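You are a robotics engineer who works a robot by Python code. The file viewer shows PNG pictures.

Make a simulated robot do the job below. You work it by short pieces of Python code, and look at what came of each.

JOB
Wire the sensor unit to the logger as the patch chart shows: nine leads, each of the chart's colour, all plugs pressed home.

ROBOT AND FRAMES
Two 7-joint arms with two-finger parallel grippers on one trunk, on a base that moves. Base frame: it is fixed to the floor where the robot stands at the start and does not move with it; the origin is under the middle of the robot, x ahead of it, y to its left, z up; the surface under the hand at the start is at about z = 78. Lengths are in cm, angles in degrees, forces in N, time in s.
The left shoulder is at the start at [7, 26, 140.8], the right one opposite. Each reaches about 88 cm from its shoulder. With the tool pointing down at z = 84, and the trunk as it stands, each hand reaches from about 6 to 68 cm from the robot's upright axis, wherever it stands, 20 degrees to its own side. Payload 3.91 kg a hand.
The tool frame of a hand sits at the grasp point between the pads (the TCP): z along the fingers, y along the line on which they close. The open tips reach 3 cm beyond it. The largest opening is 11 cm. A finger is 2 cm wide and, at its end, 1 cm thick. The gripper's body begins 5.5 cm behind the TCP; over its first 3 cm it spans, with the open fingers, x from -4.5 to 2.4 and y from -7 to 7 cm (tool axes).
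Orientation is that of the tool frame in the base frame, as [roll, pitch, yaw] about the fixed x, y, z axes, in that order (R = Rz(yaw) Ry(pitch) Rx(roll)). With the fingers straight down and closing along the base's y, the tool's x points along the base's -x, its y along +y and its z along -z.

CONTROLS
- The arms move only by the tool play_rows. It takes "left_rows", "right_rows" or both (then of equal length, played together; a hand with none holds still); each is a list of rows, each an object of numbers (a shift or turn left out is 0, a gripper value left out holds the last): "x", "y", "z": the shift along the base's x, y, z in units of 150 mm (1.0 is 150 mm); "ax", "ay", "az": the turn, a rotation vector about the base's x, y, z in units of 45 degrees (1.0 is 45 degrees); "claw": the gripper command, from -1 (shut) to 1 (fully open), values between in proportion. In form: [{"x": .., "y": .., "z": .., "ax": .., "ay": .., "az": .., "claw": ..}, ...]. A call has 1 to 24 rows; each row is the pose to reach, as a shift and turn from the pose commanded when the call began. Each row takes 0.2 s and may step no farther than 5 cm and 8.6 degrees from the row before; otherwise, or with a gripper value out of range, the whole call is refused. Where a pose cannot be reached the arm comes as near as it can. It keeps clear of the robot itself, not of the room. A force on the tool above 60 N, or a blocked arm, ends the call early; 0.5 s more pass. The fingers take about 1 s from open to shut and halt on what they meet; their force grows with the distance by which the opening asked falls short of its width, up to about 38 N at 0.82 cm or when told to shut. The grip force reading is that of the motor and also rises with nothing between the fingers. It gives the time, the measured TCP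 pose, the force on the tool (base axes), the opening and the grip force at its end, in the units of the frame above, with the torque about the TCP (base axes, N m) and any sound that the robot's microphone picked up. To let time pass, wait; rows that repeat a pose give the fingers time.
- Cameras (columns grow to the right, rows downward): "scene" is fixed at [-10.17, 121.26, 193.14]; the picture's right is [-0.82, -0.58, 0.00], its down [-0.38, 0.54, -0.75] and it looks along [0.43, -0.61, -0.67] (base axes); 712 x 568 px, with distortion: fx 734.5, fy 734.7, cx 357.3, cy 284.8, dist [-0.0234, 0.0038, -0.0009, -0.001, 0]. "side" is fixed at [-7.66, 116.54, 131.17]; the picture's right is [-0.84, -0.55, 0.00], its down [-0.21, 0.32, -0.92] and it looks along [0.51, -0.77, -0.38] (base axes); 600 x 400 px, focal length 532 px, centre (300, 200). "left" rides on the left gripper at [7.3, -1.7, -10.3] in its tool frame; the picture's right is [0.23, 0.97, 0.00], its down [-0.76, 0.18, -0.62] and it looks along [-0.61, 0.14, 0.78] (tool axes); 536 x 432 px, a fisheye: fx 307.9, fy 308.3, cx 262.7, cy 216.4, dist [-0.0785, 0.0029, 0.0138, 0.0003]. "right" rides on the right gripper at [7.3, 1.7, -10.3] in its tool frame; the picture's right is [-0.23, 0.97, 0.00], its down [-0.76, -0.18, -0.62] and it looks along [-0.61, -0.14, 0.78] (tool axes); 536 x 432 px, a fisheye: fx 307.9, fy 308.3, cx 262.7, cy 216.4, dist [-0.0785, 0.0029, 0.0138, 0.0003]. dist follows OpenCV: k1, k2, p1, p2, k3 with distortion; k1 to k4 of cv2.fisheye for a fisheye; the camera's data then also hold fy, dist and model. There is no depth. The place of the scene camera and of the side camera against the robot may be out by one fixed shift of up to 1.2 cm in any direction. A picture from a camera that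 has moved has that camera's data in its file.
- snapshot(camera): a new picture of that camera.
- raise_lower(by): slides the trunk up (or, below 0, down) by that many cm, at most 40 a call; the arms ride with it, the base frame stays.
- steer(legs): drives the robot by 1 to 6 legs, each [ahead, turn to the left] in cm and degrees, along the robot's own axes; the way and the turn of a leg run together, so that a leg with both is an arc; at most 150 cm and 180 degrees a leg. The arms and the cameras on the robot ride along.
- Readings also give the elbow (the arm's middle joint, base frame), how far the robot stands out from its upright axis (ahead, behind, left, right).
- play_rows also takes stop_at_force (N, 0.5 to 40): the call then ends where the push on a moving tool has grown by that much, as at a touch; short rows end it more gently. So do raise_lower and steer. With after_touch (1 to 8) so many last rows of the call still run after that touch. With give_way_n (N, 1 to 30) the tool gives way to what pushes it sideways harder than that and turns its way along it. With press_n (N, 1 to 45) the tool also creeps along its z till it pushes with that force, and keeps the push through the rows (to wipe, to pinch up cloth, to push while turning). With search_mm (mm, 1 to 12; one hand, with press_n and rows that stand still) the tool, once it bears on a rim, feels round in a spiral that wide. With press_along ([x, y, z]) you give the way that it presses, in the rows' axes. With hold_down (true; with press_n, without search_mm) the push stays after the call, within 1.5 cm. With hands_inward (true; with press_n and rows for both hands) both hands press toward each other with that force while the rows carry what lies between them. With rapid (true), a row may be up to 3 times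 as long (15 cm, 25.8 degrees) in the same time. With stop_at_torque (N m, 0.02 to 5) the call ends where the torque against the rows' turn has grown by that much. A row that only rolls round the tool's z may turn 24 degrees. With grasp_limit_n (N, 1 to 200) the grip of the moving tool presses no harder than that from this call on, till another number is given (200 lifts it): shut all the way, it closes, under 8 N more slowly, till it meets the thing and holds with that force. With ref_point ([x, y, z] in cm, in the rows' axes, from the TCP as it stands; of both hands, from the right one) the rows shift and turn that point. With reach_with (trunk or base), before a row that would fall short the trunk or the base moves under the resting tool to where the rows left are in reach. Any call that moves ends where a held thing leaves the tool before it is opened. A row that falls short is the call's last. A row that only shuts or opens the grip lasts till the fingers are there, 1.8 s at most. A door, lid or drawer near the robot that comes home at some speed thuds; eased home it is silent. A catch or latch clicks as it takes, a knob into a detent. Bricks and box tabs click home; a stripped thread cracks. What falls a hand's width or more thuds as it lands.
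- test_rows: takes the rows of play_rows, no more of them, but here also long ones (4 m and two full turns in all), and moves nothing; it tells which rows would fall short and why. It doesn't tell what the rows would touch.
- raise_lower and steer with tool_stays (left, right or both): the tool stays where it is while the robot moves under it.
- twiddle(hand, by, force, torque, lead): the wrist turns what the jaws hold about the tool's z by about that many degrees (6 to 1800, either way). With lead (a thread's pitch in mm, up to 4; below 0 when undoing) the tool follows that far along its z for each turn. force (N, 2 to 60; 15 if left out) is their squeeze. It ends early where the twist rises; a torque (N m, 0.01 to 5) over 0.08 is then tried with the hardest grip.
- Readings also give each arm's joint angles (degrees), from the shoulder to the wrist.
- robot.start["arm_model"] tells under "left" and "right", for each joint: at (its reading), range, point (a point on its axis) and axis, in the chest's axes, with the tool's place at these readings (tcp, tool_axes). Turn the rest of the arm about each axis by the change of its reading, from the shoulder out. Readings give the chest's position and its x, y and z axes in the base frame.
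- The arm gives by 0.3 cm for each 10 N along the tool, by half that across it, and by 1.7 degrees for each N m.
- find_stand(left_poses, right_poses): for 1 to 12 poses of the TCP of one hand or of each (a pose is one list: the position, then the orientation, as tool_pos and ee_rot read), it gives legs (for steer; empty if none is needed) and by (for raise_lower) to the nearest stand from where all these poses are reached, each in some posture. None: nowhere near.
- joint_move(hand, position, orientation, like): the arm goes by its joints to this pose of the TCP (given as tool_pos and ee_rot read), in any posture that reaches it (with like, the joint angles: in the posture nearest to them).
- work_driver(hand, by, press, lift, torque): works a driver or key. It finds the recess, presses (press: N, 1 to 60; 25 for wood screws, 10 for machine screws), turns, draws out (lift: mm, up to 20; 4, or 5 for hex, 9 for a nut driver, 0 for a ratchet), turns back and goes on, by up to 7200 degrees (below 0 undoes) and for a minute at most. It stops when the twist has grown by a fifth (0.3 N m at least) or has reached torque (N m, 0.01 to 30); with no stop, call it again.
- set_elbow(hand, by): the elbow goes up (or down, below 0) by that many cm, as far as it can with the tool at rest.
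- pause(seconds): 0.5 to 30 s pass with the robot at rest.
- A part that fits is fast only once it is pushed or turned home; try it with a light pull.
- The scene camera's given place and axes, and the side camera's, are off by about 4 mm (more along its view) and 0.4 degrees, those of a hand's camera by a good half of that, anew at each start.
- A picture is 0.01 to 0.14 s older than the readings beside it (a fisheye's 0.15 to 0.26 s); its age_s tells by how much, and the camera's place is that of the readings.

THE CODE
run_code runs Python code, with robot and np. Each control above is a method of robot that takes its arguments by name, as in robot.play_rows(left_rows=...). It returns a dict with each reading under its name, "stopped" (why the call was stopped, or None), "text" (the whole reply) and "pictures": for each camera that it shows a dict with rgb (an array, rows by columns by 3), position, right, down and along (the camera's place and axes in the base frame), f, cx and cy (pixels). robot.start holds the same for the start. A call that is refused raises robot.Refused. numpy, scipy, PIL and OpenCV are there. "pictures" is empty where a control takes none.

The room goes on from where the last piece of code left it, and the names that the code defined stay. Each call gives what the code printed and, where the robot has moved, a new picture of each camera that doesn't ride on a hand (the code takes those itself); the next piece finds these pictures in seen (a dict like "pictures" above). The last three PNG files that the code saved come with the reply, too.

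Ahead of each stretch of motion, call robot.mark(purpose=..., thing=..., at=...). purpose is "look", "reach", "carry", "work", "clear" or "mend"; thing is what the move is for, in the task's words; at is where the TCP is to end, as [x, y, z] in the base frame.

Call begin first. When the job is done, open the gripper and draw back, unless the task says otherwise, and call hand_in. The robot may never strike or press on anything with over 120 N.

Request:
begin()

```text
The code runs in /workdir/runs/start0.
clock: 0.0
left_tool_pos: [56.65, 20.31, 107.05]
left_ee_rot: [180.0, 0.1, -180.0]
left_contact_force: [-0.5, 0.7, 0.4]
left_ft_torque: [-0.02, 0.01, -0.04]
left_opening: 11.02
left_finger_force: 0.1
left_joint angles: [83.5, 24.3, -93.0, 82.5, -83.6, -5.1, 148.1]
left_elbow: [42.46, 38.76, 136.44]
right_tool_pos: [29.56, -11.25, 111.68]
right_ee_rot: [-179.9, 0.0, 179.9]
right_contact_force: [-0.1, -0.1, -0.9]
right_ft_torque: [-0.03, -0.04, -0.02]
right_opening: 11.01
right_finger_force: 0.1
right_joint angles: [107.1, 3.3, -118.7, 143.8, -59.5, -10.7, -136.7]
right_elbow: [43.6, -25.21, 150.38]
trunk travel left (down, up): [-91.8, 2.2]
robot x, y, heading: [-0.05, -0.07, -0.2]
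stands out: [62.9, 28.4, 45.8, 33.8]
chest position: [0.03, 0.04, 140.78]
chest axes: [[1.0, 0.0, -0.0002], [0.0, 1.0, -0.0001], [0.0002, 0.0001, 1.0]]
at 0 s; pictures: scene, side
```

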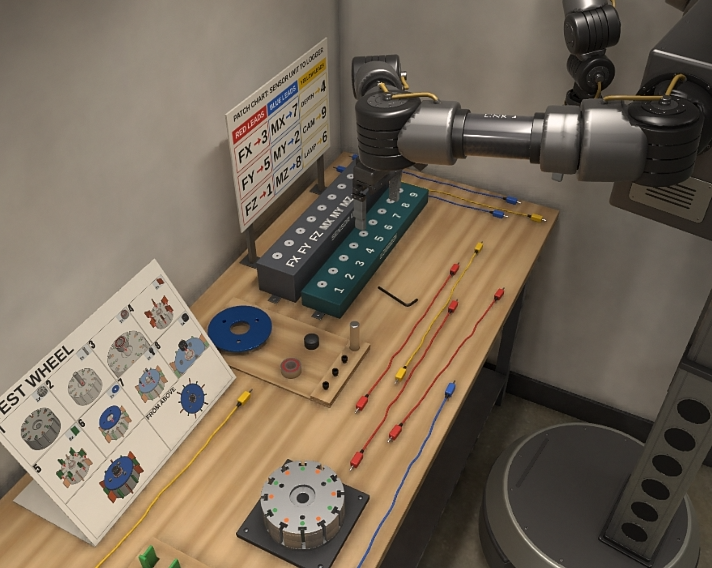

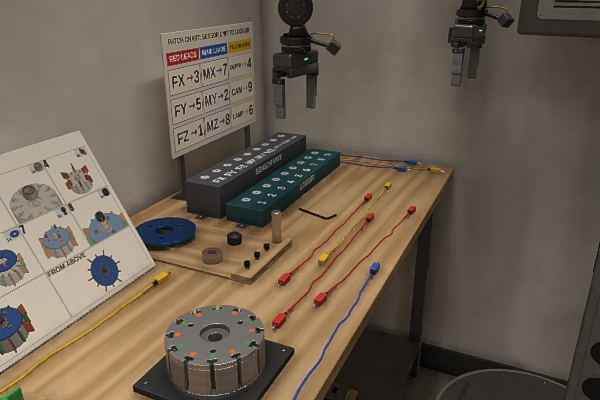

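```python
from PIL import Image
import cv2, json
print(robot.start.keys())
for k,v in robot.start.items():
    if k not in('pictures','text'): print(k,v)
P={}
for c in ['scene','side','left','right']:
    r=robot.snapshot(camera=c)
    P[c]=r['pictures'][c]
    print(c,{k:v for k,v in P[c].items() if k!='rgb'})
def save(a,n,s=2,box=None):
    im=Image.fromarray(a)
    if box: im=im.crop(box)
    im=im.resize((int(im.width*s),int(im.height*s)),Image.LANCZOS); im.save(n)
save(P['left']['rgb'],'l.png'); save(P['right']['rgb'],'r.png'); save(P['scene']['rgb'],'s.png')
```

```text
dict_keys(['stopped', 'text', 'clock', 'left_tool_pos', 'left_ee_rot', 'left_contact_force', 'left_ft_torque', 'left_opening', 'left_finger_force', 'left_joint angles', 'left_elbow', 'right_tool_pos', 'right_ee_rot', 'right_contact_force', 'right_ft_torque', 'right_opening', 'right_finger_force', 'right_joint angles', 'right_elbow', 'trunk travel left (down, up)', 'robot x, y, heading', 'stands out', 'chest position', 'chest axes', 'pictures', 'arm_model'])
stopped None
clock 0.0
left_tool_pos [56.65, 20.31, 107.05]
left_ee_rot [180.0, 0.1, -180.0]
left_contact_force [-0.5, 0.7, 0.4]
left_ft_torque [-0.02, 0.01, -0.04]
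left_opening 11.02
left_finger_force 0.1
left_joint angles [83.5, 24.3, -93.0, 82.5, -83.6, -5.1, 148.1]
left_elbow [42.46, 38.76, 136.44]
right_tool_pos [29.56, -11.25, 111.68]
right_ee_rot [-179.9, 0.0, 179.9]
right_contact_force [-0.1, -0.1, -0.9]
right_ft_torque [-0.03, -0.04, -0.02]
right_opening 11.01
right_finger_force 0.1
right_joint angles [107.1, 3.3, -118.7, 143.8, -59.5, -10.7, -136.7]
right_elbow [43.6, -25.21, 150.38]
trunk travel left (down, up) [-91.8, 2.2]
robot x, y, heading [-0.05, -0.07, -0.2]
stands out [62.9, 28.4, 45.8, 33.8]
chest position [0.03, 0.04, 140.78]
chest axes [[1.0, 0.0, -0.0002], [0.0, 1.0, -0.0001], [0.0002, 0.0001, 1.0]]
arm_model {'left': {'at': [83.53, 24.26, -92.96, 82.52, -83.65, -5.12, 148.13], 'range': [[-66.0, 170.0], [-23.0, 147.0], [-147.0, 147.0], [2.0, 144.0], [-84.0, 84.0], [-115.0, 115.0], [-172.0, 172.0]], 'point': [[6.97, 18.77, 0.01], [6.97, 26.01, 0.01], [17.26, 30.67, -1.15], [42.5, 38.73, -4.17], [57.11, 20.65, -7.01], [56.52, 20.29, -14.73], [56.52, 20.29, -20.23]], 'axis': [[0.0, -1.0, -0.0001], [0.1126, -0.0001, 0.9936], [-0.9059, -0.4108, 0.1026], [-0.1335, 0.0471, -0.9899], [-0.8459, -0.5259, 0.089], [-0.528, 0.8492, -0.0001], [-0.0002, 0.0, 1.0]], 'slides': [False, False, False, False, False, False, False], 'tcp': [56.53, 20.29, -33.73], 'tool_axes': [[-1.0, 0.0, -0.0002], [0.0, 1.0, 0.0], [0.0002, 0.0, -1.0]]}, 'right': {'at': [107.08, 3.25, -118.71, 143.81, -59.5, -10.73, -136.66], 'range': [[-66.0, 170.0], [-23.0, 147.0], [-147.0, 147.0], [2.0, 144.0], [-84.0, 84.0], [-115.0, 115.0], [-172.0, 172.0]], 'point': [[6.97, -18.79, 0.01], [6.97, -26.02, 0.01], [17.81, -26.67, 3.34], [43.67, -25.46, 9.73], [30.6, -10.31, -2.43], [29.56, -11.29, -10.05], [29.56, -11.29, -15.55]], 'axis': [[0.0, -1.0, -0.0001], [0.2939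, 0.0001, -0.9558], [0.9543, -0.0567, 0.2934], [-0.2317, 0.4795, 0.8464], [0.7158, 0.6733, -0.1855], [-0.6852, 0.7283, -0.0005], [0.0009, 0.0001, -1.0]], 'slides': [False, False, False, False, False, False, False], 'tcp': [29.57, -11.29, -29.05], 'tool_axes': [[-1.0, 0.0015, -0.0009], [0.0015, 1.0, 0.0001], [0.0009, 0.0001, -1.0]]}}
scene {'position': array([-10.17, 121.26, 193.14]), 'right': array([-0.8157, -0.5785,  0.    ]), 'down': array([-0.3847,  0.5425, -0.7468]), 'along': array([ 0.432 , -0.6091, -0.665 ]), 'f': 734.5, 'cx': 357.3, 'cy': 284.8, 'fy': 734.7, 'dist': array([-0.0234,  0.0038, -0.0009, -0.001 ,  0.    ]), 'model': 'radial', 'age_s': 0.105}
side {'position': array([ -7.66, 116.54, 131.17]), 'right': array([-0.8357, -0.5492,  0.    ]), 'down': array([-0.2091,  0.3183, -0.9246]), 'along': array([ 0.5078, -0.7727, -0.3808]), 'f': 532.4, 'cx': 300.0, 'cy': 200.0, 'age_s': 0.098}
left {'position': array([ 49.2 ,  18.59, 117.43]), 'right': array([-0.2268,  0.9739, -0.0012]), 'down': array([0.7621, 0.1782, 0.6224]), 'along': array([ 0.6064,  0.1403, -0.7827]), 'f': 307.9, 'cx': 262.7, 'cy': 216.4, 'fy': 308.3, 'dist': array([-0.0785,  0.0029,  0.0138,  0.0003]), 'model': 'fisheye', 'age_s': 0.245}
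right {'position': array([ 22.43,  -9.53, 121.98]), 'right': array([0.2273, 0.9738, 0.0015]), 'down': array([ 0.7608, -0.1786,  0.6239]), 'along': array([ 0.6078, -0.1407, -0.7815]), 'f': 307.9, 'cx': 262.7, 'cy': 216.4, 'fy': 308.3, 'dist': array([-0.0785,  0.0029,  0.0138,  0.0003]), 'model': 'fisheye', 'age_s': 0.25}
at 0 s; pictures: l.png, r.png, s.png
```

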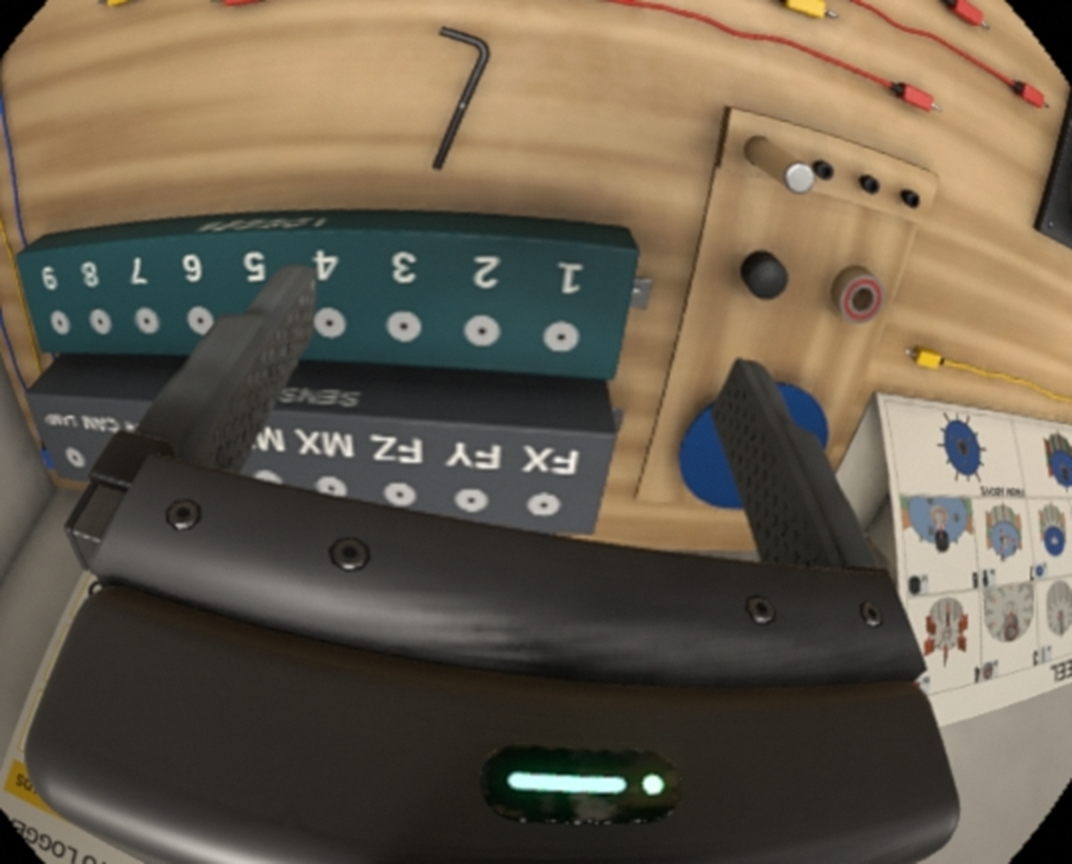

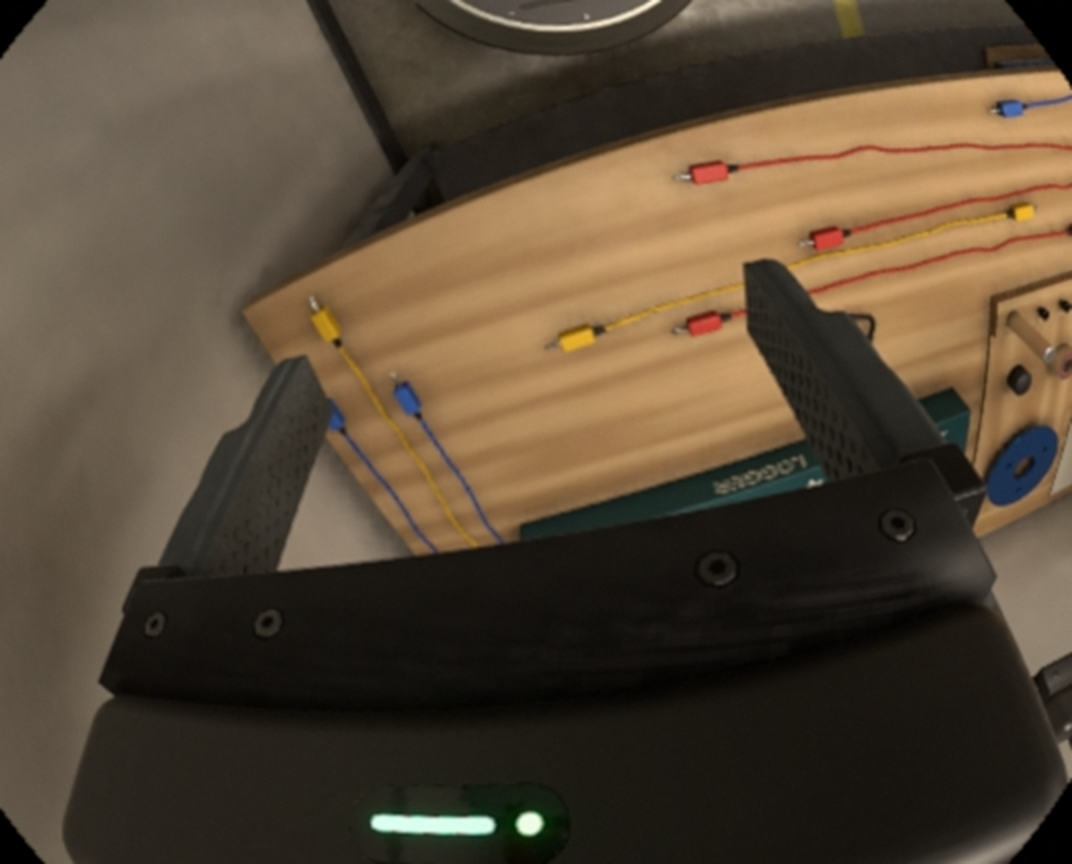

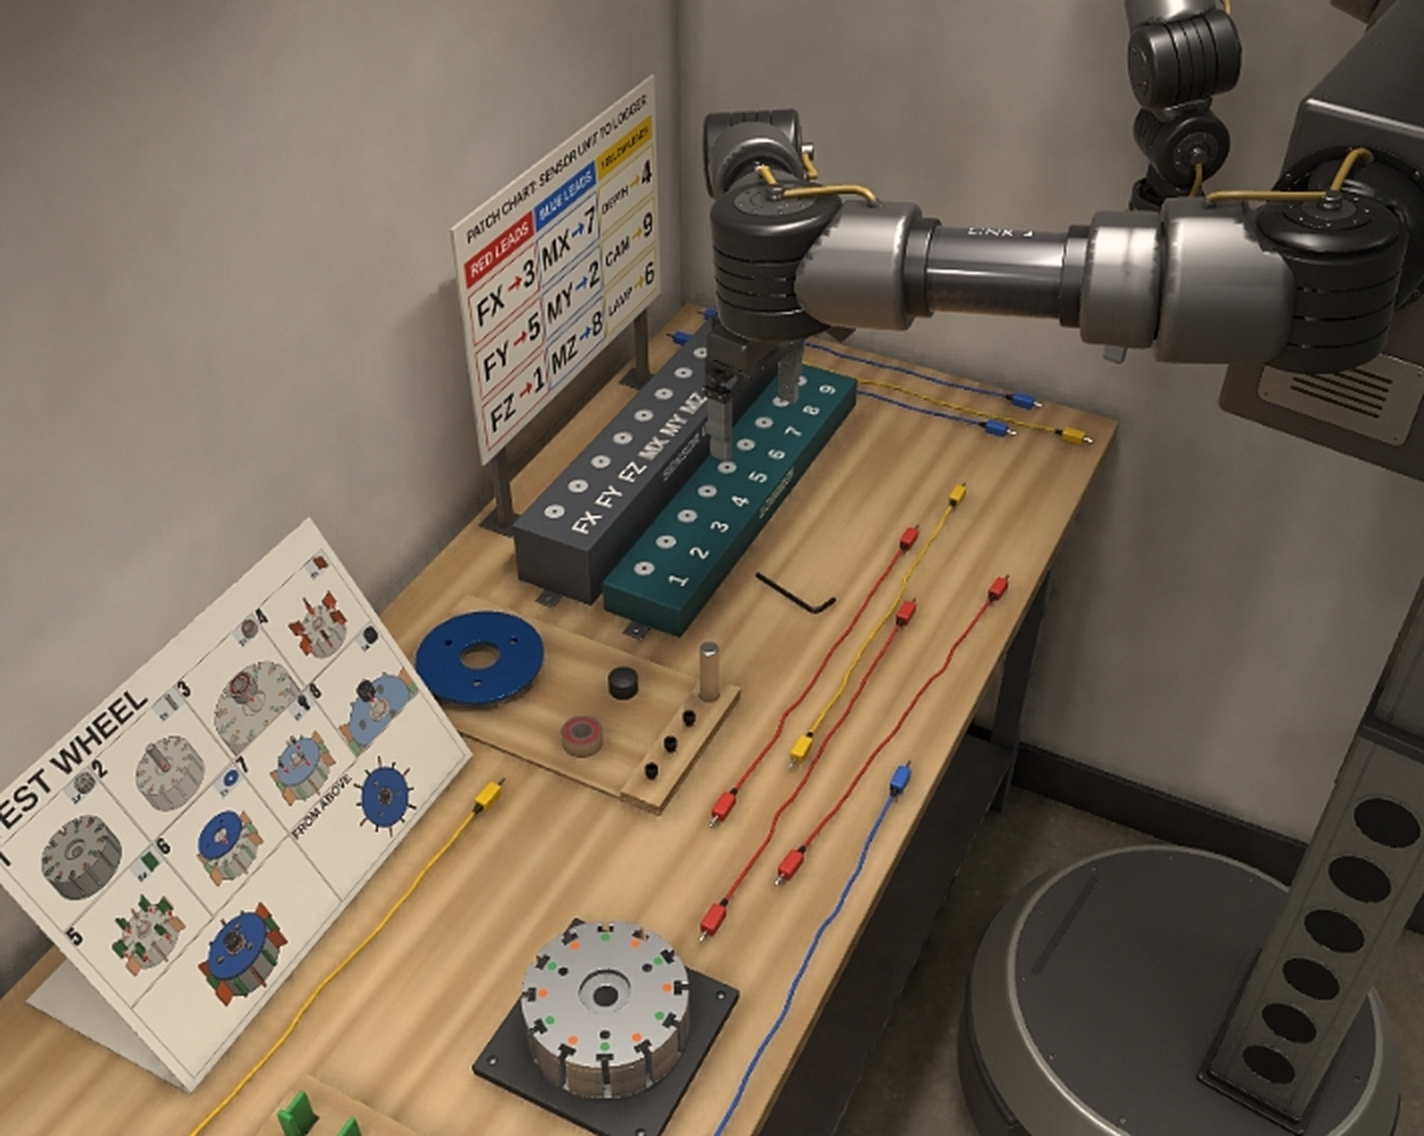

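```python
from scipy.spatial.transform import Rotation as Rot
from scipy.optimize import least_squares
def ray(p,u,v):
    fx=p['f']; fy=p.get('fy',fx)
    K=np.array([[fx,0,p['cx']],[0,fy,p['cy']],[0,0,1.]])
    pt=np.array([[[u,v]]],float)
    m=p.get('model')
    if m=='fisheye':
        xd=(u-p['cx'])/fx; yd=(v-p['cy'])/fy; td=np.hypot(xd,yd); k=p['dist']; t=td
        for _ in range(20):
            f=t*(1+k[0]*t**2+k[1]*t**4+k[2]*t**6+k[3]*t**8)-td
            df=1+3*k[0]*t**2+5*k[1]*t**4+7*k[2]*t**6+9*k[3]*t**8
            t-=f/df
        d=np.array([np.sin(t)*xd/max(td,1e-9),np.sin(t)*yd/max(td,1e-9),np.cos(t)])
    else:
        x,y=cv2.undistortPoints(pt,K,np.array(p.get('dist',np.zeros(5)),float))[0,0]; d=np.array([x,y,1])
    w=d[0]*np.array(p['right'])+d[1]*np.array(p['down'])+d[2]*np.array(p['along'])
    return np.array(p['position'],float),w/np.linalg.norm(w)
def proj(p,X):
    X=np.atleast_2d(np.array(X,float))-p['position']
    c=np.stack([X@p['right'],X@p['down'],X@p['along']],1)
    fx=p['f']; fy=p.get('fy',fx); m=p.get('model')
    if m=='fisheye':
        r=np.hypot(c[:,0],c[:,1]); t=np.arctan2(r,c[:,2]); k=p['dist']
        td=t*(1+k[0]*t**2+k[1]*t**4+k[2]*t**6+k[3]*t**8); s=td/np.maximum(r,1e-9)
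        o=np.stack([c[:,0]*s*fx+p['cx'],c[:,1]*s*fy+p['cy']],1)
    else:
        x=c[:,0]/c[:,2]; y=c[:,1]/c[:,2]; k=p.get('dist',np.zeros(5)); r2=x*x+y*y
        s=1+k[0]*r2+k[1]*r2**2+k[4]*r2**3
        xx=x*s+2*k[2]*x*y+k[3]*(r2+2*x*x); yy=y*s+k[2]*(r2+2*y*y)+2*k[3]*x*y
        o=np.stack([xx*fx+p['cx'],yy*fy+p['cy']],1)
    return o if len(o)>1 else o[0]
def onz(p,u,v,z):
    o,d=ray(p,u,v); return o+d*(z-o[2])/d[2]
def tri(obs):
    A=np.zeros((3,3));b=np.zeros(3)
    rs=[ray(*o) for o in obs]
    for o,d in rs:
        M=np.eye(3)-np.outer(d,d);A+=M;b+=M@o
    X=np.linalg.solve(A,b)
    return X,[round(float(np.linalg.norm(np.cross(X-o,d))),2) for o,d in rs]
np.set_printoptions(precision=2,suppress=True,linewidth=160)
save(P['scene']['rgb'],'a.png',5,(215,30,345,240))
save(P['side']['rgb'],'b.png',4,(150,15,460,240))
save(P['side']['rgb'],'c.png',5,(240,170,440,340))
```

```text
at 0 s; pictures: a.png, b.png, c.png
```

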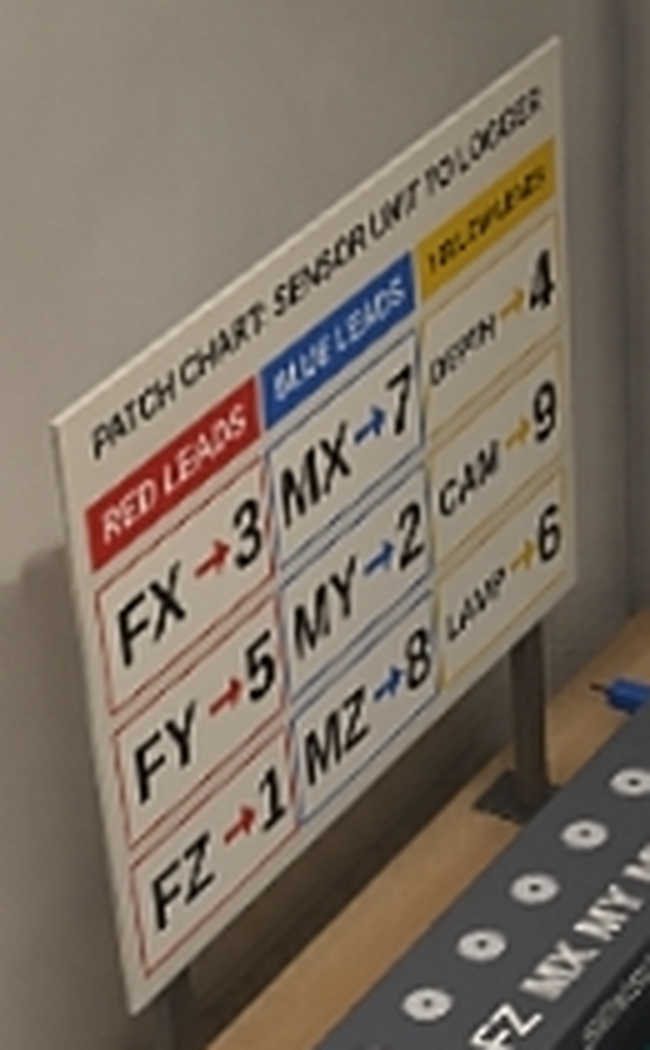

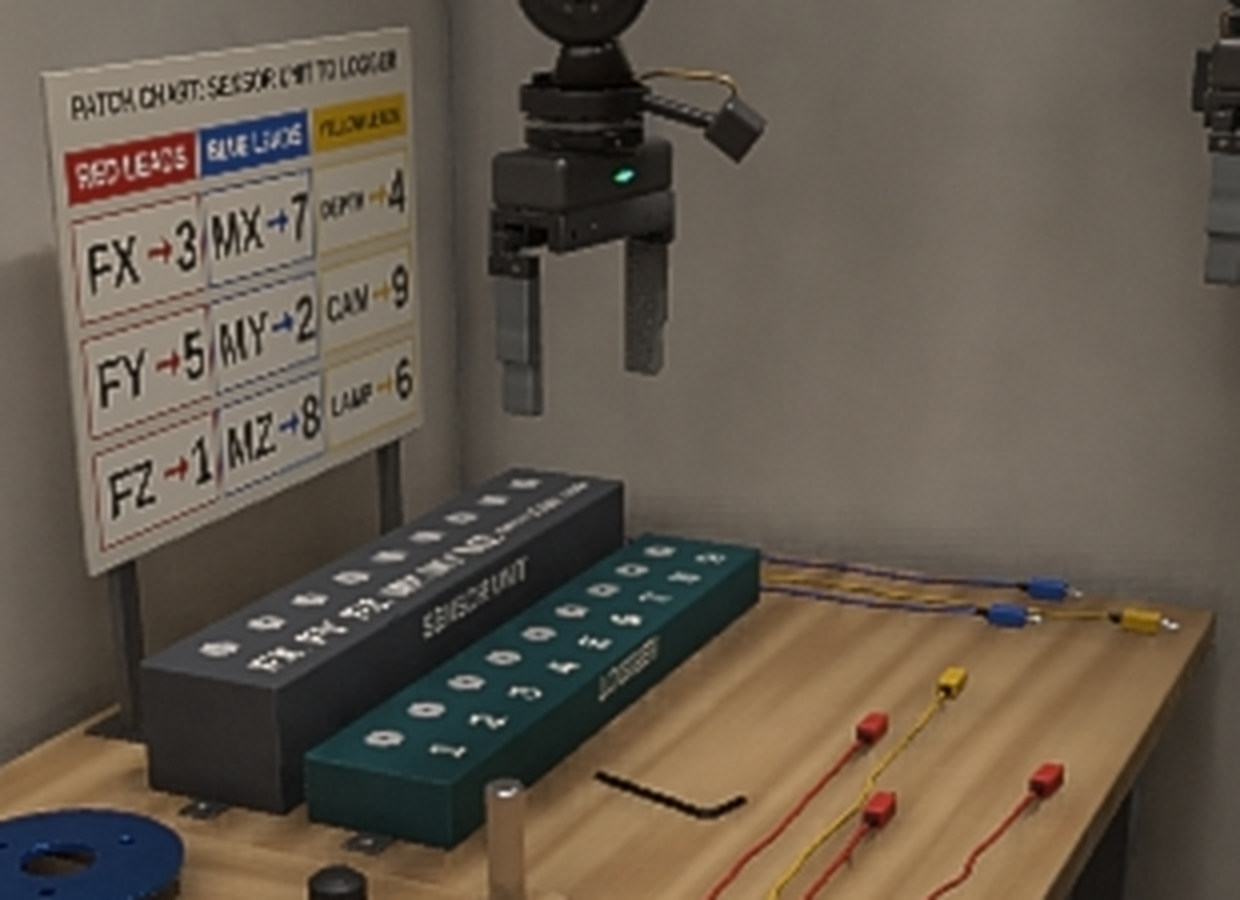

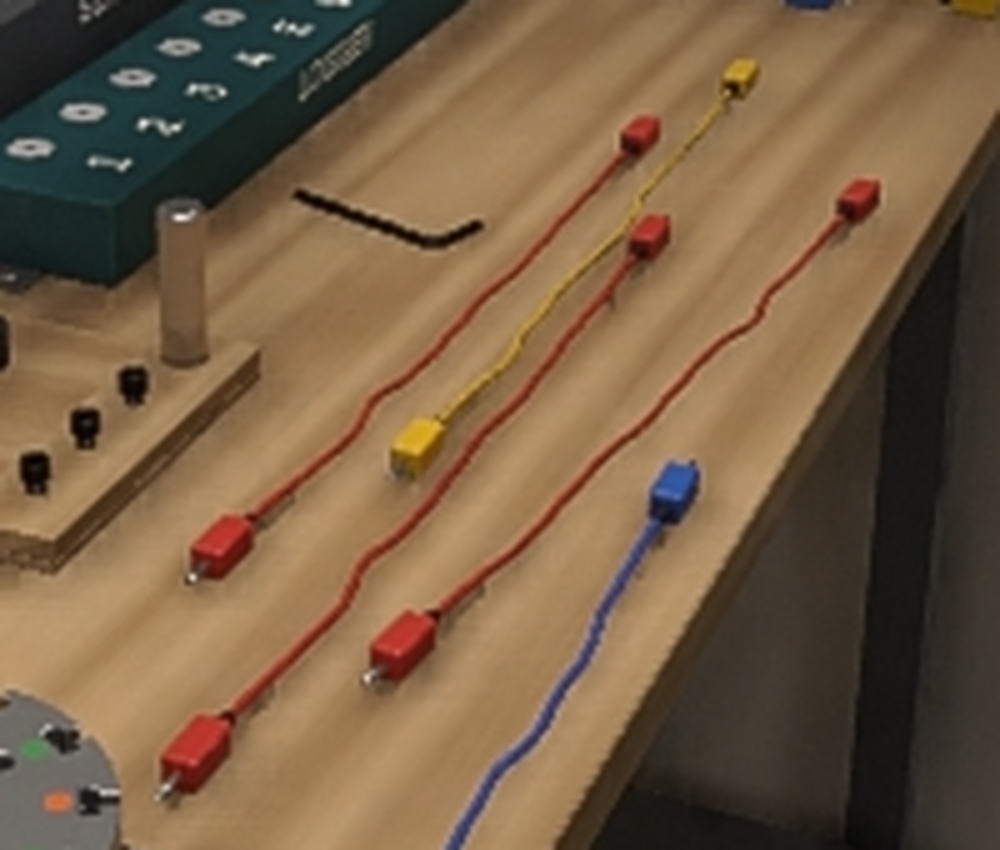

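```python
from scipy import ndimage as ndi
def blobs(mask,mina=6):
    lab,n=ndi.label(mask); out=[]
    for i in range(1,n+1):
        ys,xs=np.nonzero(lab==i)
        if len(xs)>=mina: out.append((xs.mean(),ys.mean(),len(xs)))
    return out
def refine_disc(p,u,v,r):
    a=p['rgb'].astype(float); g=a.min(2)
    x0,y0=int(round(u))-r,int(round(v))-r
    sub=g[y0:y0+2*r+1,x0:x0+2*r+1]
    big=cv2.resize(sub,None,fx=8,fy=8,interpolation=cv2.INTER_CUBIC)
    th=(np.percentile(big,95)+np.percentile(big,20))/2
    m=ndi.binary_fill_holes(big>th); lab,n=ndi.label(m)
    c=lab[(int(round(v))-y0)*8+4,(int(round(u))-x0)*8+4]
    if c==0: return None
    ys,xs=np.nonzero(lab==c)
    return (x0+(xs.mean()+.5)/8-.5,y0+(ys.mean()+.5)/8-.5,len(xs)/64)
Ls={'scene':[(644,568),(665,541),(687,516),(707,491),(727,467),(745,444),(764,422),None,None],
 'left':[(561,337),(482,330),(403,326),(329,323),None,(199,320),(147,321),(100,321),(60,323)]}
Ls={k:[None if q is None else (q[0]/2-.25,q[1]/2-.25) for q in v] for k,v in Ls.items()}
Ls['side']=[(150+q[0]/4-.4,15+q[1]/4-.4) for q in [(384,738),(426,709),(465,682),(503,657),(539,633),(571,610),(603,589),(631,569),(659,551)]]
Ss={'scene':[(554,512),(577,486),(600,462),(622,438),(643,415),(664,393),(683,373),(702,353),None],'left':[(544,504),(471,499),(400,494),None,None,None,None,None,(75,457)]}
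Ss={k:[None if q is None else (q[0]/2-.25,q[1]/2-.25) for q in v] for k,v in Ss.items()}
Ss['side']=[(150+q[0]/4-.4,15+q[1]/4-.4) for q in [(219,649),(266,623),(309,600),(350,577),(390,556),(425,536),(460,517),(494,500),(525,483)]]
for nm,D in (('L',Ls),('S',Ss)):
  for i in range(9):
    obs=[]
    for c in D:
        q=D[c][i]
        if q is None: continue
        obs.append((P[c],q[0],q[1]))
    if len(obs)>1: print(nm,i+1,len(obs),*tri(obs))
sc=P['scene']
pl={'r1a':(909,538),'r1b':(723,804),'r2a':(906,611),'r2b':(714,917),'r3a':(998,587),'r3b':(791,864),'y1a':(957,493),'y1b':(801,748),'b1a':(901,777),'y2a':(488,795),'b2a':(997,428),'y3a':(1073,436),'b3a':(1023,401),'b2b':(683,338),'b3b':(708,315)}
for k,q in pl.items(): print(k,onz(sc,q[0]/2,q[1]/2,78.7))
rt={'r1a':(704,323),'r2a':(827,238),'r3a':(709,172),'y1a':(576,338),'y1b':(1021,212),'b1a':(1010,108),'b2a':(406,398),'y3a':(325,324)}
for k,q in rt.items(): print(k,*tri([(sc,pl[k][0]/2-.25,pl[k][1]/2-.25),(P['right'],q[0]/2-.25,q[1]/2-.25)]))
for nm,q in {'corner':(1118,424),'back':(690,305),'edge':(765,1130),'edge2':(995,680),'back2':(420,580),'back3':(0,1000),'ch':(500,525),'ch2':(638,380),'hex':(757,575),'hex2':(817,610),'tray':(740,690),'tray2':(657,812),'wheelpl':(738,993),'wheelpl2':(575,920),'wheelpl3':(473,1068),'sign':(472,757),'sign2':(192,1092),'y2':(192,1135),'b1':(718,1135)}.items(): print(nm,onz(sc,q[0]/2,q[1]/2,78))
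```

```text
L 1 3 [67.85 25.13 83.04] [0.29, 0.18, 0.2]
L 2 3 [68.58 20.09 83.08] [0.36, 0.27, 0.19]
L 3 3 [69.29 15.   83.09] [0.32, 0.22, 0.22]
L 4 3 [69.99  9.96 83.14] [0.39, 0.24, 0.22]
L 5 2 [71.71  3.44 82.36] [0.09, 0.09]
L 6 3 [71.42 -0.17 83.23] [0.46, 0.34, 0.23]
L 7 3 [72.   -5.08 83.35] [0.55, 0.34, 0.24]
L 8 2 [72.55 -9.74 83.25] [0.16, 0.16]
L 9 2 [ 73.28 -14.71  83.24] [0.11, 0.11]
S 1 3 [79.23 26.76 86.82] [0.34, 0.31, 0.13]
S 2 3 [80.01 21.63 86.85] [0.4, 0.38, 0.11]
S 3 3 [80.73 16.57 86.85] [0.4, 0.36, 0.15]
S 4 2 [82.46 10.38 86.36] [0.1, 0.1]
S 5 2 [83.31  5.03 86.3 ] [0.07, 0.07]
S 6 2 [84.11 -0.2  86.31] [0.18, 0.18]
S 7 2 [84.65 -5.06 86.45] [0.14, 0.14]
S 8 2 [ 85.42 -10.36  86.37] [0.11, 0.11]
S 9 2 [ 84.42 -13.23  87.07] [0.24, 0.24]
r1a [48.42 -1.72 78.7 ]
r1b [43.22 44.53 78.7 ]
r2a [42.34  9.63 78.7 ]
r2b [36.2  55.96 78.7 ]
r3a [35.65 -0.06 78.7 ]
r3b [33.69 46.77 78.7 ]
y1a [ 47.83 -12.72  78.7 ]
y1b [40.89 33.85 78.7 ]
b1a [30.51 31.27 78.7 ]
y2a [63.04 57.2  78.7 ]
b2a [ 50.05 -27.89  78.7 ]
y3a [ 41.12 -32.08  78.7 ]
b3a [ 50.02 -35.44  78.7 ]
b2b [ 96.51 -21.39  78.7 ]
b3b [ 97.16 -28.43  78.7 ]
r1a [47.81 -0.62 79.66] [0.19, 0.19]
r2a [41.7  10.69 79.74] [0.23, 0.23]
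r3a [35.11  1.11 79.81] [0.17, 0.17]
y1a [ 46.98 -11.1   79.98] [0.27, 0.27]
y1b [40.42 34.45 79.44] [0.2, 0.2]
b1a [30.06 31.98 79.61] [0.19, 0.19]
b2a [ 49.31 -26.21  79.92] [0.19, 0.19]
y3a [ 40.5  -30.24  80.08] [0.09, 0.09]
corner [ 37.68 -38.96  78.  ]
back [101.59 -30.05  78.  ]
edge [20.87 70.26 78.  ]
edge2 [29.27 12.88 78.  ]
back2 [91.67 37.23 78.  ]
back3 [83.15 99.7  78.  ]
ch [90.72 24.28 78.  ]
ch2 [ 95.96 -10.14  78.  ]
hex [60.02 13.7  78.  ]
hex2 [51.06 14.69 78.  ]
tray [51.08 30.15 78.  ]
tray2 [48.32 48.7  78.  ]
wheelpl [30.06 60.91 78.  ]
wheelpl2 [46.85 63.32 78.  ]
wheelpl3 [44.38 80.06 78.  ]
sign [68.22 53.99 78.  ]
sign2 [62.21 95.55 78.  ]
y2 [59.17 98.1  78.  ]
b1 [23.79 72.86 78.  ]
at 0 s; pictures: none, as the robot has not moved
```

```python
save(P['scene']['rgb'],'a.png',4,(440,260,712,568))
save(P['side']['rgb'],'b.png',4,(300,160,600,400))
save(P['left']['rgb'],'c.png',5,(0,90,200,270))
AM=robot.start['arm_model']
def rotm(ax,th):
    x,y,z=ax; c=np.cos(th); s=np.sin(th); C=1-c
    return np.array([[c+x*x*C,x*y*C-z*s,x*z*C+y*s],[y*x*C+z*s,c+y*y*C,y*z*C-x*s],[z*x*C-y*s,z*y*C+x*s,c+z*z*C]])
MD={}
for h in AM:
    m=AM[h]; ax=np.array(m['axis']); ax/=np.linalg.norm(ax,axis=1)[:,None]
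    MD[h]=dict(at=np.array(m['at']),rng=np.array(m['range']),pt=np.array(m['point']),ax=ax,tcp=np.array(m['tcp']),R=Rot.from_matrix(np.array(m['tool_axes']).T).as_matrix())
def fk(h,q):
    m=MD[h]; R=np.eye(3); t=np.zeros(3); pts=[];axs=[]
    for i in range(7):
        p=R@m['pt'][i]+t; a=R@m['ax'][i]; pts.append(p); axs.append(a)
        Ri=rotm(a,np.radians(q[i]-m['at'][i])); R=Ri@R; t=Ri@(t-p)+p
    return R@m['tcp']+t,R@m['R'],np.array(pts),np.array(axs)
for h in MD:
    p,R,pts,axs=fk(h,np.zeros(7)); print(h,p,'\n',R,'\n',np.hstack([pts,axs]))
for q in [(1020,800),(1230,880),(1100,828)]: print('floor',onz(sc,q[0]/2,q[1]/2,0))
print('chart',tri([(sc,451/2,228/2),(P['side'],150+42/4,15+72/4)]),tri([(sc,653/2,75/2),(P['side'],150+410/4,15+28/4)]),tri([(sc,484/2,465/2),(P['side'],150+90/4,15+575/4)]),tri([(sc,660/2,293/2),(P['side'],150+424/4,15+428/4)]))
print('corner',tri([(sc,1118/2,424/2),(P['side'],150+1214/4,15+612/4),(P['right'],244/2,312/2)]))
```

```text
left [  6.99  25.99 -87.79] 
 [[-1. -0.  0.]
 [-0.  1. -0.]
 [-0. -0. -1.]] 
 [[  6.97  18.77   0.01   0.    -1.    -0.  ]
 [  6.97  26.01   0.01   1.    -0.     0.  ]
 [  6.98  26.   -11.34  -0.    -0.     1.  ]
 [ 10.08  26.01 -37.83   0.    -1.     0.  ]
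 [  6.97  26.   -61.04   1.     0.     0.  ]
 [  6.98  25.99 -68.79   0.    -1.     0.  ]
 [  6.98  25.99 -74.29  -0.     0.     1.  ]]
right [  6.97 -26.02 -87.79] 
 [[-1.  0.  0.]
 [ 0.  1.  0.]
 [-0.  0. -1.]] 
 [[  6.97 -18.79   0.01   0.    -1.    -0.  ]
 [  6.97 -26.02   0.01  -1.     0.    -0.  ]
 [  6.97 -26.02 -11.35   0.     0.    -1.  ]
 [ 10.07 -26.02 -37.83  -0.    -1.    -0.  ]
 [  6.98 -26.01 -61.04  -1.     0.    -0.  ]
 [  6.97 -26.02 -68.79  -0.    -1.    -0.  ]
 [  6.97 -26.02 -74.29   0.     0.    -1.  ]]
floor [ 39.57 -37.81   0.  ]
floor [  4.49 -42.4    0.  ]
floor [ 26.03 -40.09   0.  ]
chart (array([ 89.23,  27.37, 120.07]), [0.05, 0.05]) (array([ 95.6 , -14.94, 119.82]), [0.04, 0.04]) (array([89.14, 27.32, 89.8 ]), [0.15, 0.15]) (array([ 95.6 , -15.1 ,  89.45]), [0.05, 0.05])
corner (array([ 37.7 , -38.04,  78.41]), [0.32, 0.16, 0.18])
at 0 s; pictures: a.png, b.png, c.png
```

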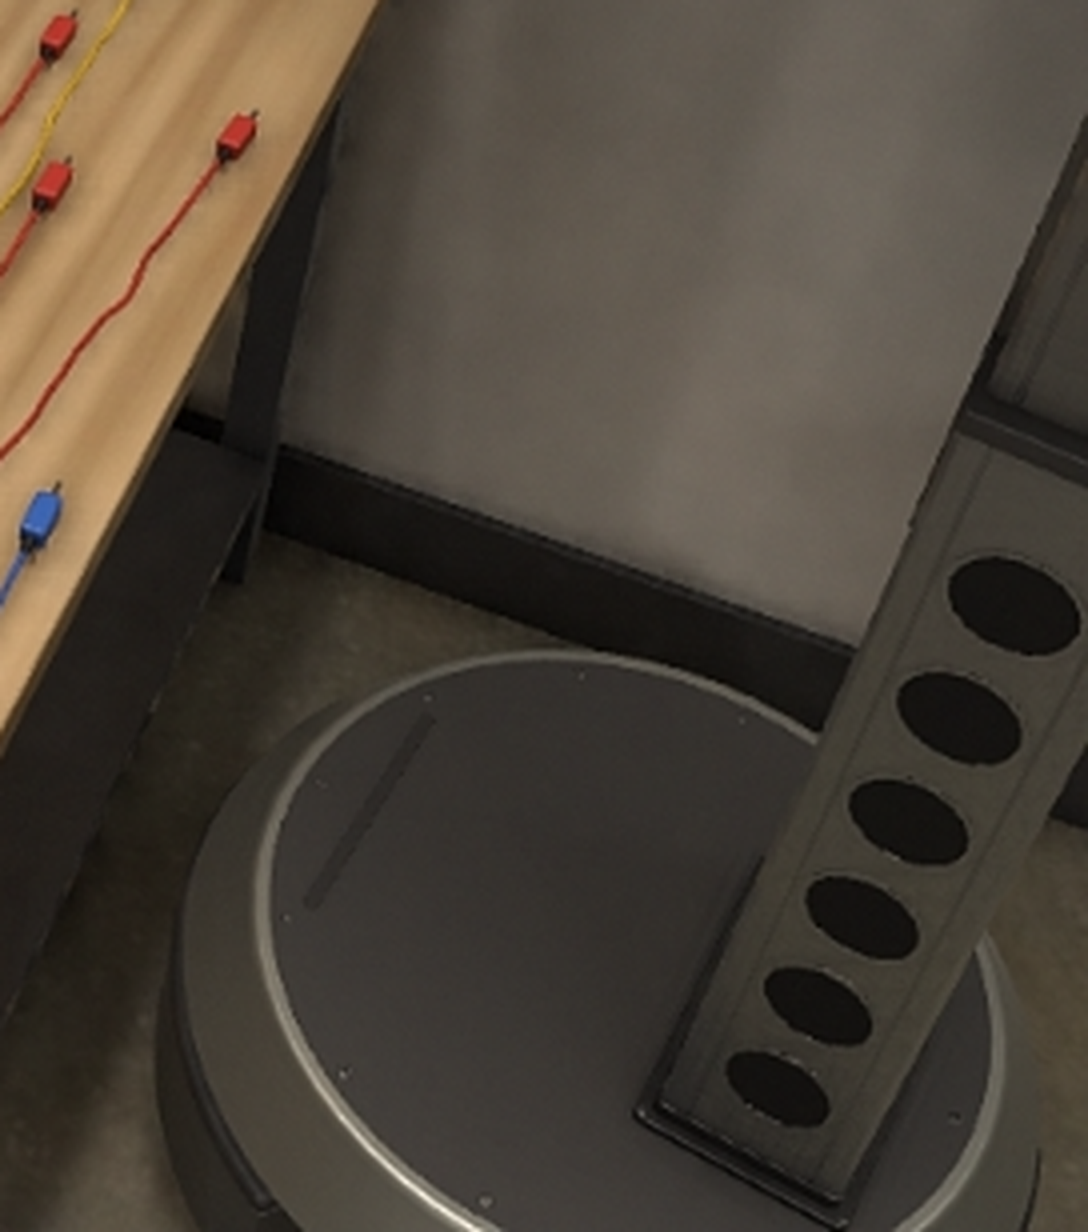

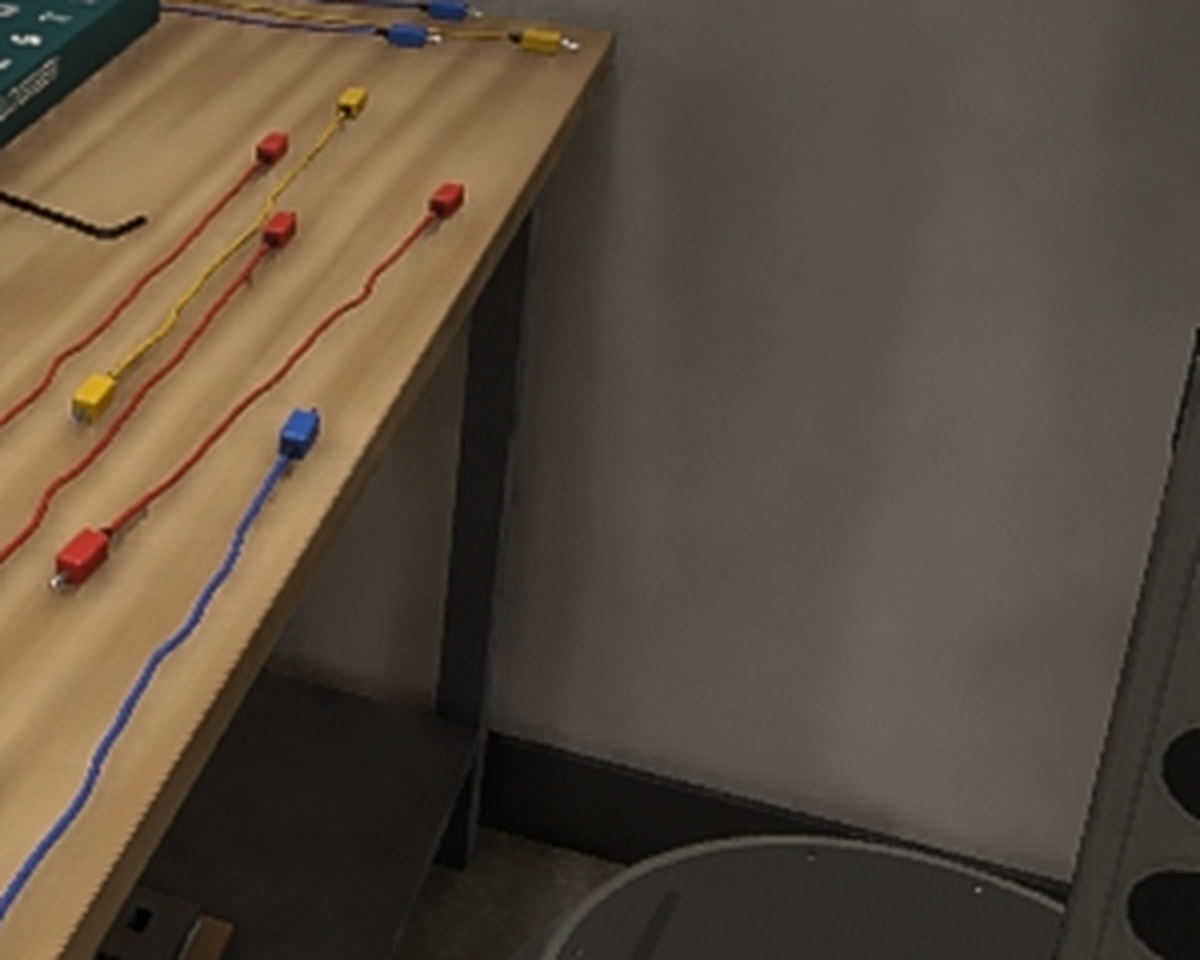

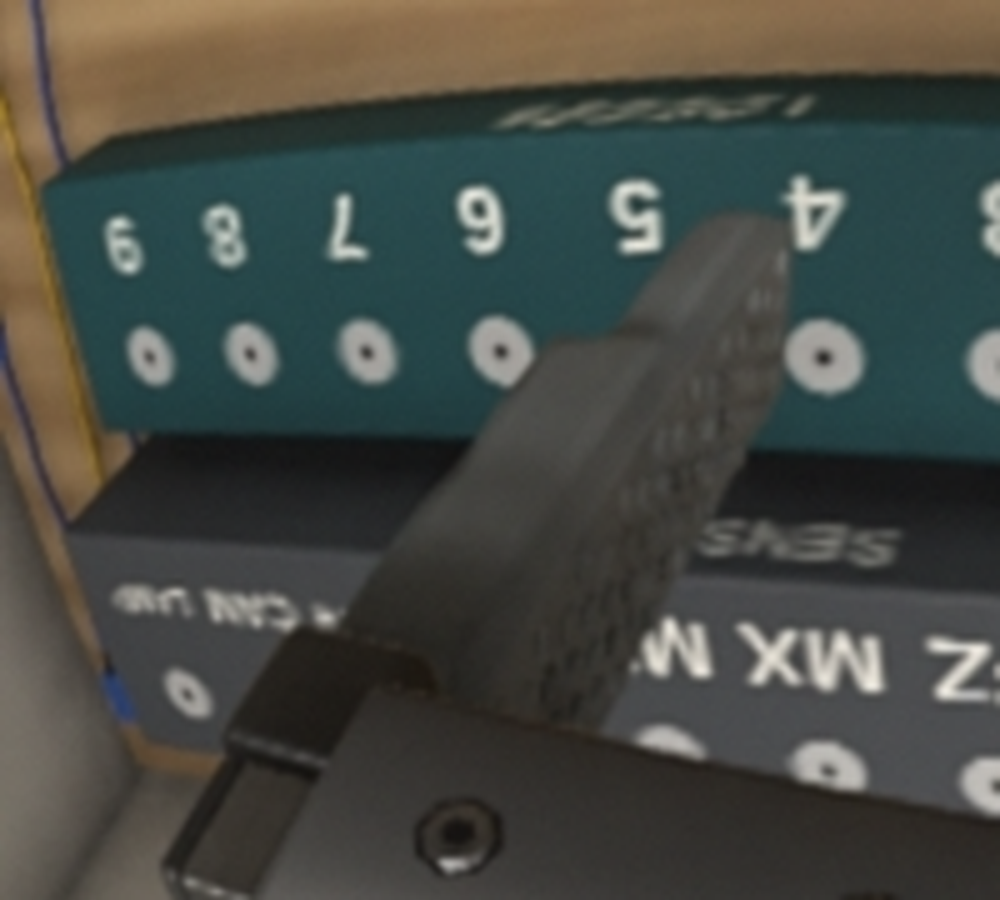

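```python
def adj(p,d):
    # d: shift (camera axes), rotvec deg (camera axes)
    C=np.array([p['right'],p['down'],p['along']],float).T
    C=Rot.from_matrix(C).as_matrix()
    q=dict(p); q['position']=np.array(p['position'],float)+C@d[:3]
    C2=C@Rot.from_rotvec(np.radians(d[3:6])).as_matrix()
    q['right'],q['down'],q['along']=C2.T
    return q
OBS=[] # (cam, picture, point name, u, v, sigma)
for nm,D in (('L',Ls),('S',Ss)):
  for c in D:
    for i,q in enumerate(D[c]):
        if q is None: continue
        if c=='left' and nm=='L' and i==5: q=(501/5-.4,90+351/5-.4)
        else:
            r=refine_disc(P[c],q[0],q[1],{'left':12 if i<5 else 8,'scene':7,'side':6}[c])
            if r is not None and np.hypot(r[0]-q[0],r[1]-q[1])<0.9: q=r[:2]
        OBS.append((c,P[c],nm+str(i+1),q[0],q[1],0.35))
def add(c,name,u,v,s=0.7,p=None): OBS.append((c,p or P[c],name,u,v,s))
for k,q in rt.items(): add('right',k,q[0]/2-.25,q[1]/2-.25)
for k,q in pl.items():
    if k in('b2b','b3b'): continue
    add('scene',k,q[0]/2-.25,q[1]/2-.25)
for k,q in {'r1a':(272,149),'r2a':(280,230),'r3a':(447,200),'y1a':(352,103),'y1b':(94,397),'r3b':(83,557),'b1a':(300,433),'b2a':(407,35),'y3a':(542,41),'b3a':(447,9)}.items(): add('side',k,300+q[0]/4-.4,160+q[1]/4-.4)
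for k,q in {'r1b':(222,547),'r2b':(196,751)}.items(): add('side',k,240+q[0]/5-.4,170+q[1]/5-.4)
add('side','y2a',162,278.5)
for k,q in {'r1b':(915,97),'r2b':(1030,94),'y2a':(928,359),'shaft':(799,177),'hex1':(437,167),'hex2':(441,31)}.items(): add('left',k,q[0]/2-.25,q[1]/2-.25)
for k,q in {'shaft':(709,649),'hex1':(757,575),'hex2':(834,600),'corner':(1118,424)}.items(): add('scene',k,q[0]/2-.25,q[1]/2-.25)
for k,q in {'shaft':(182,210),'hex1':(296,194),'hex2':(481,225)}.items(): add('side',k,240+q[0]/5-.4,170+q[1]/5-.4)
add('side','corner',300+613/4-.4,160+33/4-.4); add('right','corner',244/2,312/2); add('right','shaft',1053/2,354/2,1.2)
CAMS=['scene','side','left','right']
def sock(g,nm):
    ang=np.radians(g[0]); ex=np.array([np.cos(ang),np.sin(ang),0]); ey=np.array([-np.sin(ang),np.cos(ang),0])
    i=int(nm[1])-5
    o=g[2:5] if nm[0]=='L' else g[5:8]
    return o-ey*g[1]*i
def issock(n): return len(n)==2 and n[0] in 'LS'
def bundle(x0=None,verbose=True):
    global CAL,G,PTS,BX
    names=sorted({o[2] for o in OBS if not issock(o[2])})
    names=[n for n in names if sum(o[2]==n for o in OBS)>1]
    init=[tri([(o[1],o[3],o[4]) for o in OBS if o[2]==n])[0] for n in names]
    x=np.r_[np.zeros(24+3),[8.2,5.,70.7,5,83.1,82.1,6.6,86.9],np.ravel(init)]
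    idx={n:i for i,n in enumerate(names)}
    use=[o for o in OBS if issock(o[2]) or o[2] in idx]
    def camof(x,c,p):
        k=CAMS.index(c); q=adj(p,x[6*k:6*k+6])
        if k<2: q['position']=q['position']+x[24:27]
        return q
    def res(x):
        r=[];cache={}
        for c,p,n,u,v,s in use:
            if id(p) not in cache: cache[id(p)]=camof(x,c,p)
            X=sock(x[27:35],n) if issock(n) else x[35+3*idx[n]:38+3*idx[n]]
            r+=list((proj(cache[id(p)],X)-[u,v])/s)
        for k in range(4):
            f=1 if k<2 else .6
            r+=list(x[6*k:6*k+3]/(np.array([.25,.25,.45])*f))+list(x[6*k+3:6*k+6]/(.3*f))
        r+=list(x[24:27]/.6)
        return np.array(r)
    s=least_squares(res,x,loss='soft_l1',f_scale=2); x=s.x; BX=x
    CAL={c:x[6*k:6*k+6] for k,c in enumerate(CAMS)}; CAL['shift']=x[24:27]; G=x[27:35]
    PTS={n:x[35+3*i:38+3*i] for n,i in idx.items()}
    if verbose:
        r=res(x)[:2*len(use)].reshape(-1,2)
        print('rms',np.sqrt((r**2).mean()),'worst',[(use[i][0],use[i][2],r[i].round(1).tolist()) for i in np.argsort(-np.abs(r).max(1))[:5]])
        print(CAL,G)
def cal(c,p):
    q=adj(p,CAL[c])
    if c in('scene','side'): q['position']=q['position']+CAL['shift']
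    return q
bundle()
def RB(): return Rot.from_euler('z',G[0],degrees=True).as_matrix()
def tob(X): return np.array(X)@RB()
def fromb(X): return np.array(X)@RB().T
for n in PTS: print(n,PTS[n],tob(PTS[n]))
for n in ['L1','L9','S1','S9']: print(n,sock(G,n),tob(sock(G,n)))
C={c:cal(c,P[c]) for c in P}
def a4(q): return (440+q[0]/4-.4,260+q[1]/4-.4)
def b4(q): return (300+q[0]/4-.4,160+q[1]/4-.4)
for q in [(265,532),(600,640),(1060,820)]: print('floor',tob(onz(C['scene'],*a4(q),0)))
print('floor side',tob(onz(C['side'],*b4((480,826)),0)))
print('leg foot',tob(onz(C['scene'],*a4((243,583)),0)),tob(onz(C['side'],*b4((467,867)),0)))
X,e=tri([(C['scene'],*a4((268,462))),(C['side'],*b4((480,730)))]);print('shelf corner',tob(X),e)
for q in [(322,0),(365,85),(402,165)]: print('floor r',tob(onz(C['right'],q[0]/2+3,q[1]/2,0)))
print('back corner',tob(onz(C['scene'],690/2,305/2,78.3)))
for k in('b2b','b3b'): print(k,tob(onz(C['scene'],pl[k][0]/2,pl[k][1]/2,79.2)))
save(P['right']['rgb'],'a.png',5,(100,0,300,240))
```

```text
rms 0.3282139774917771 worst [('left', 'y2a', [-0.3, -1.5]), ('side', 'y2a', [-1.4, -1.1]), ('scene', 'corner', [-0.9, -1.3]), ('right', 'shaft', [-1.3, 0.0]), ('right', 'corner', [-0.2, -0.9])]
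{'scene': array([-0.01,  0.09,  0.27, -0.13,  0.02, -0.09]), 'side': array([-0.02, -0.07, -0.23, -0.08,  0.09,  0.06]), 'left': array([ 0.04,  0.05, -0.25, -0.03,  0.02, -0.32]), 'right': array([-0.06, -0.03,  0.26,  0.02, -0.21,  0.11]), 'shift': array([ 0.04,  0.3 , -0.19])} [ 8.33  5.19 70.96  4.73 82.47 82.34  6.39 86.45]
b1a [30.23 32.23 78.8 ] [34.58 27.51 78.8 ]
b2a [ 49.85 -26.84  78.57] [ 45.44 -33.78  78.57]
b3a [ 49.71 -34.08  78.71] [ 44.24 -40.92  78.71]
corner [ 37.92 -38.51  77.6 ] [ 31.95 -43.6   77.6 ]
hex1 [59.43 14.95 78.32] [60.97  6.19 78.32]
hex2 [49.97 13.25 78.24] [51.36  5.87 78.24]
r1a [48.17 -0.72 78.63] [47.55 -7.68 78.63]
r1b [42.77 45.5  78.86] [48.91 38.83 78.86]
r2a [41.96 10.75 78.76] [43.07  4.56 78.76]
r2b [35.86 56.82 78.91] [43.72 51.03 78.91]
r3a [35.33  1.09 78.75] [35.11 -4.04 78.75]
r3b [33.39 47.62 78.85] [39.93 42.28 78.85]
shaft [52.15 34.72 86.46] [56.63 26.8  86.46]
y1a [ 47.39 -11.38  78.71] [ 45.24 -18.12  78.71]
y1b [40.63 34.62 78.7 ] [45.22 28.37 78.7 ]
y2a [62.4  58.08 78.93] [70.15 48.43 78.93]
y3a [ 40.96 -31.08  78.58] [ 36.03 -36.68  78.58]
L1 [67.95 25.29 82.47] [70.89 15.18 82.47]
L9 [ 73.97 -15.83  82.47] [ 70.89 -26.38  82.47]
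S1 [79.33 26.95 86.45] [82.4  15.17 86.45]
S9 [ 85.35 -14.17  86.45] [ 82.4  -26.38  86.45]
floor [ 35.69 -44.5    0.  ]
floor [  7.46 -46.03   0.  ]
floor [-28.97 -44.88  -0.  ]
floor side [ 35.73 -44.39   0.  ]
leg foot [ 35.56 -38.41   0.  ] [ 35.52 -38.46   0.  ]
shelf corner [ 35.73 -39.2   14.33] [0.01, 0.01]
floor r [ -3.34 -44.61   0.  ]
floor r [ 18.66 -44.61   0.  ]
floor r [ 38.12 -45.18   0.  ]
back corner [ 95.28 -42.35  78.3 ]
b2b [ 91.41 -32.89  79.2 ]
b3b [ 91.03 -39.86  79.2 ]
at 0 s; pictures: a.png
```

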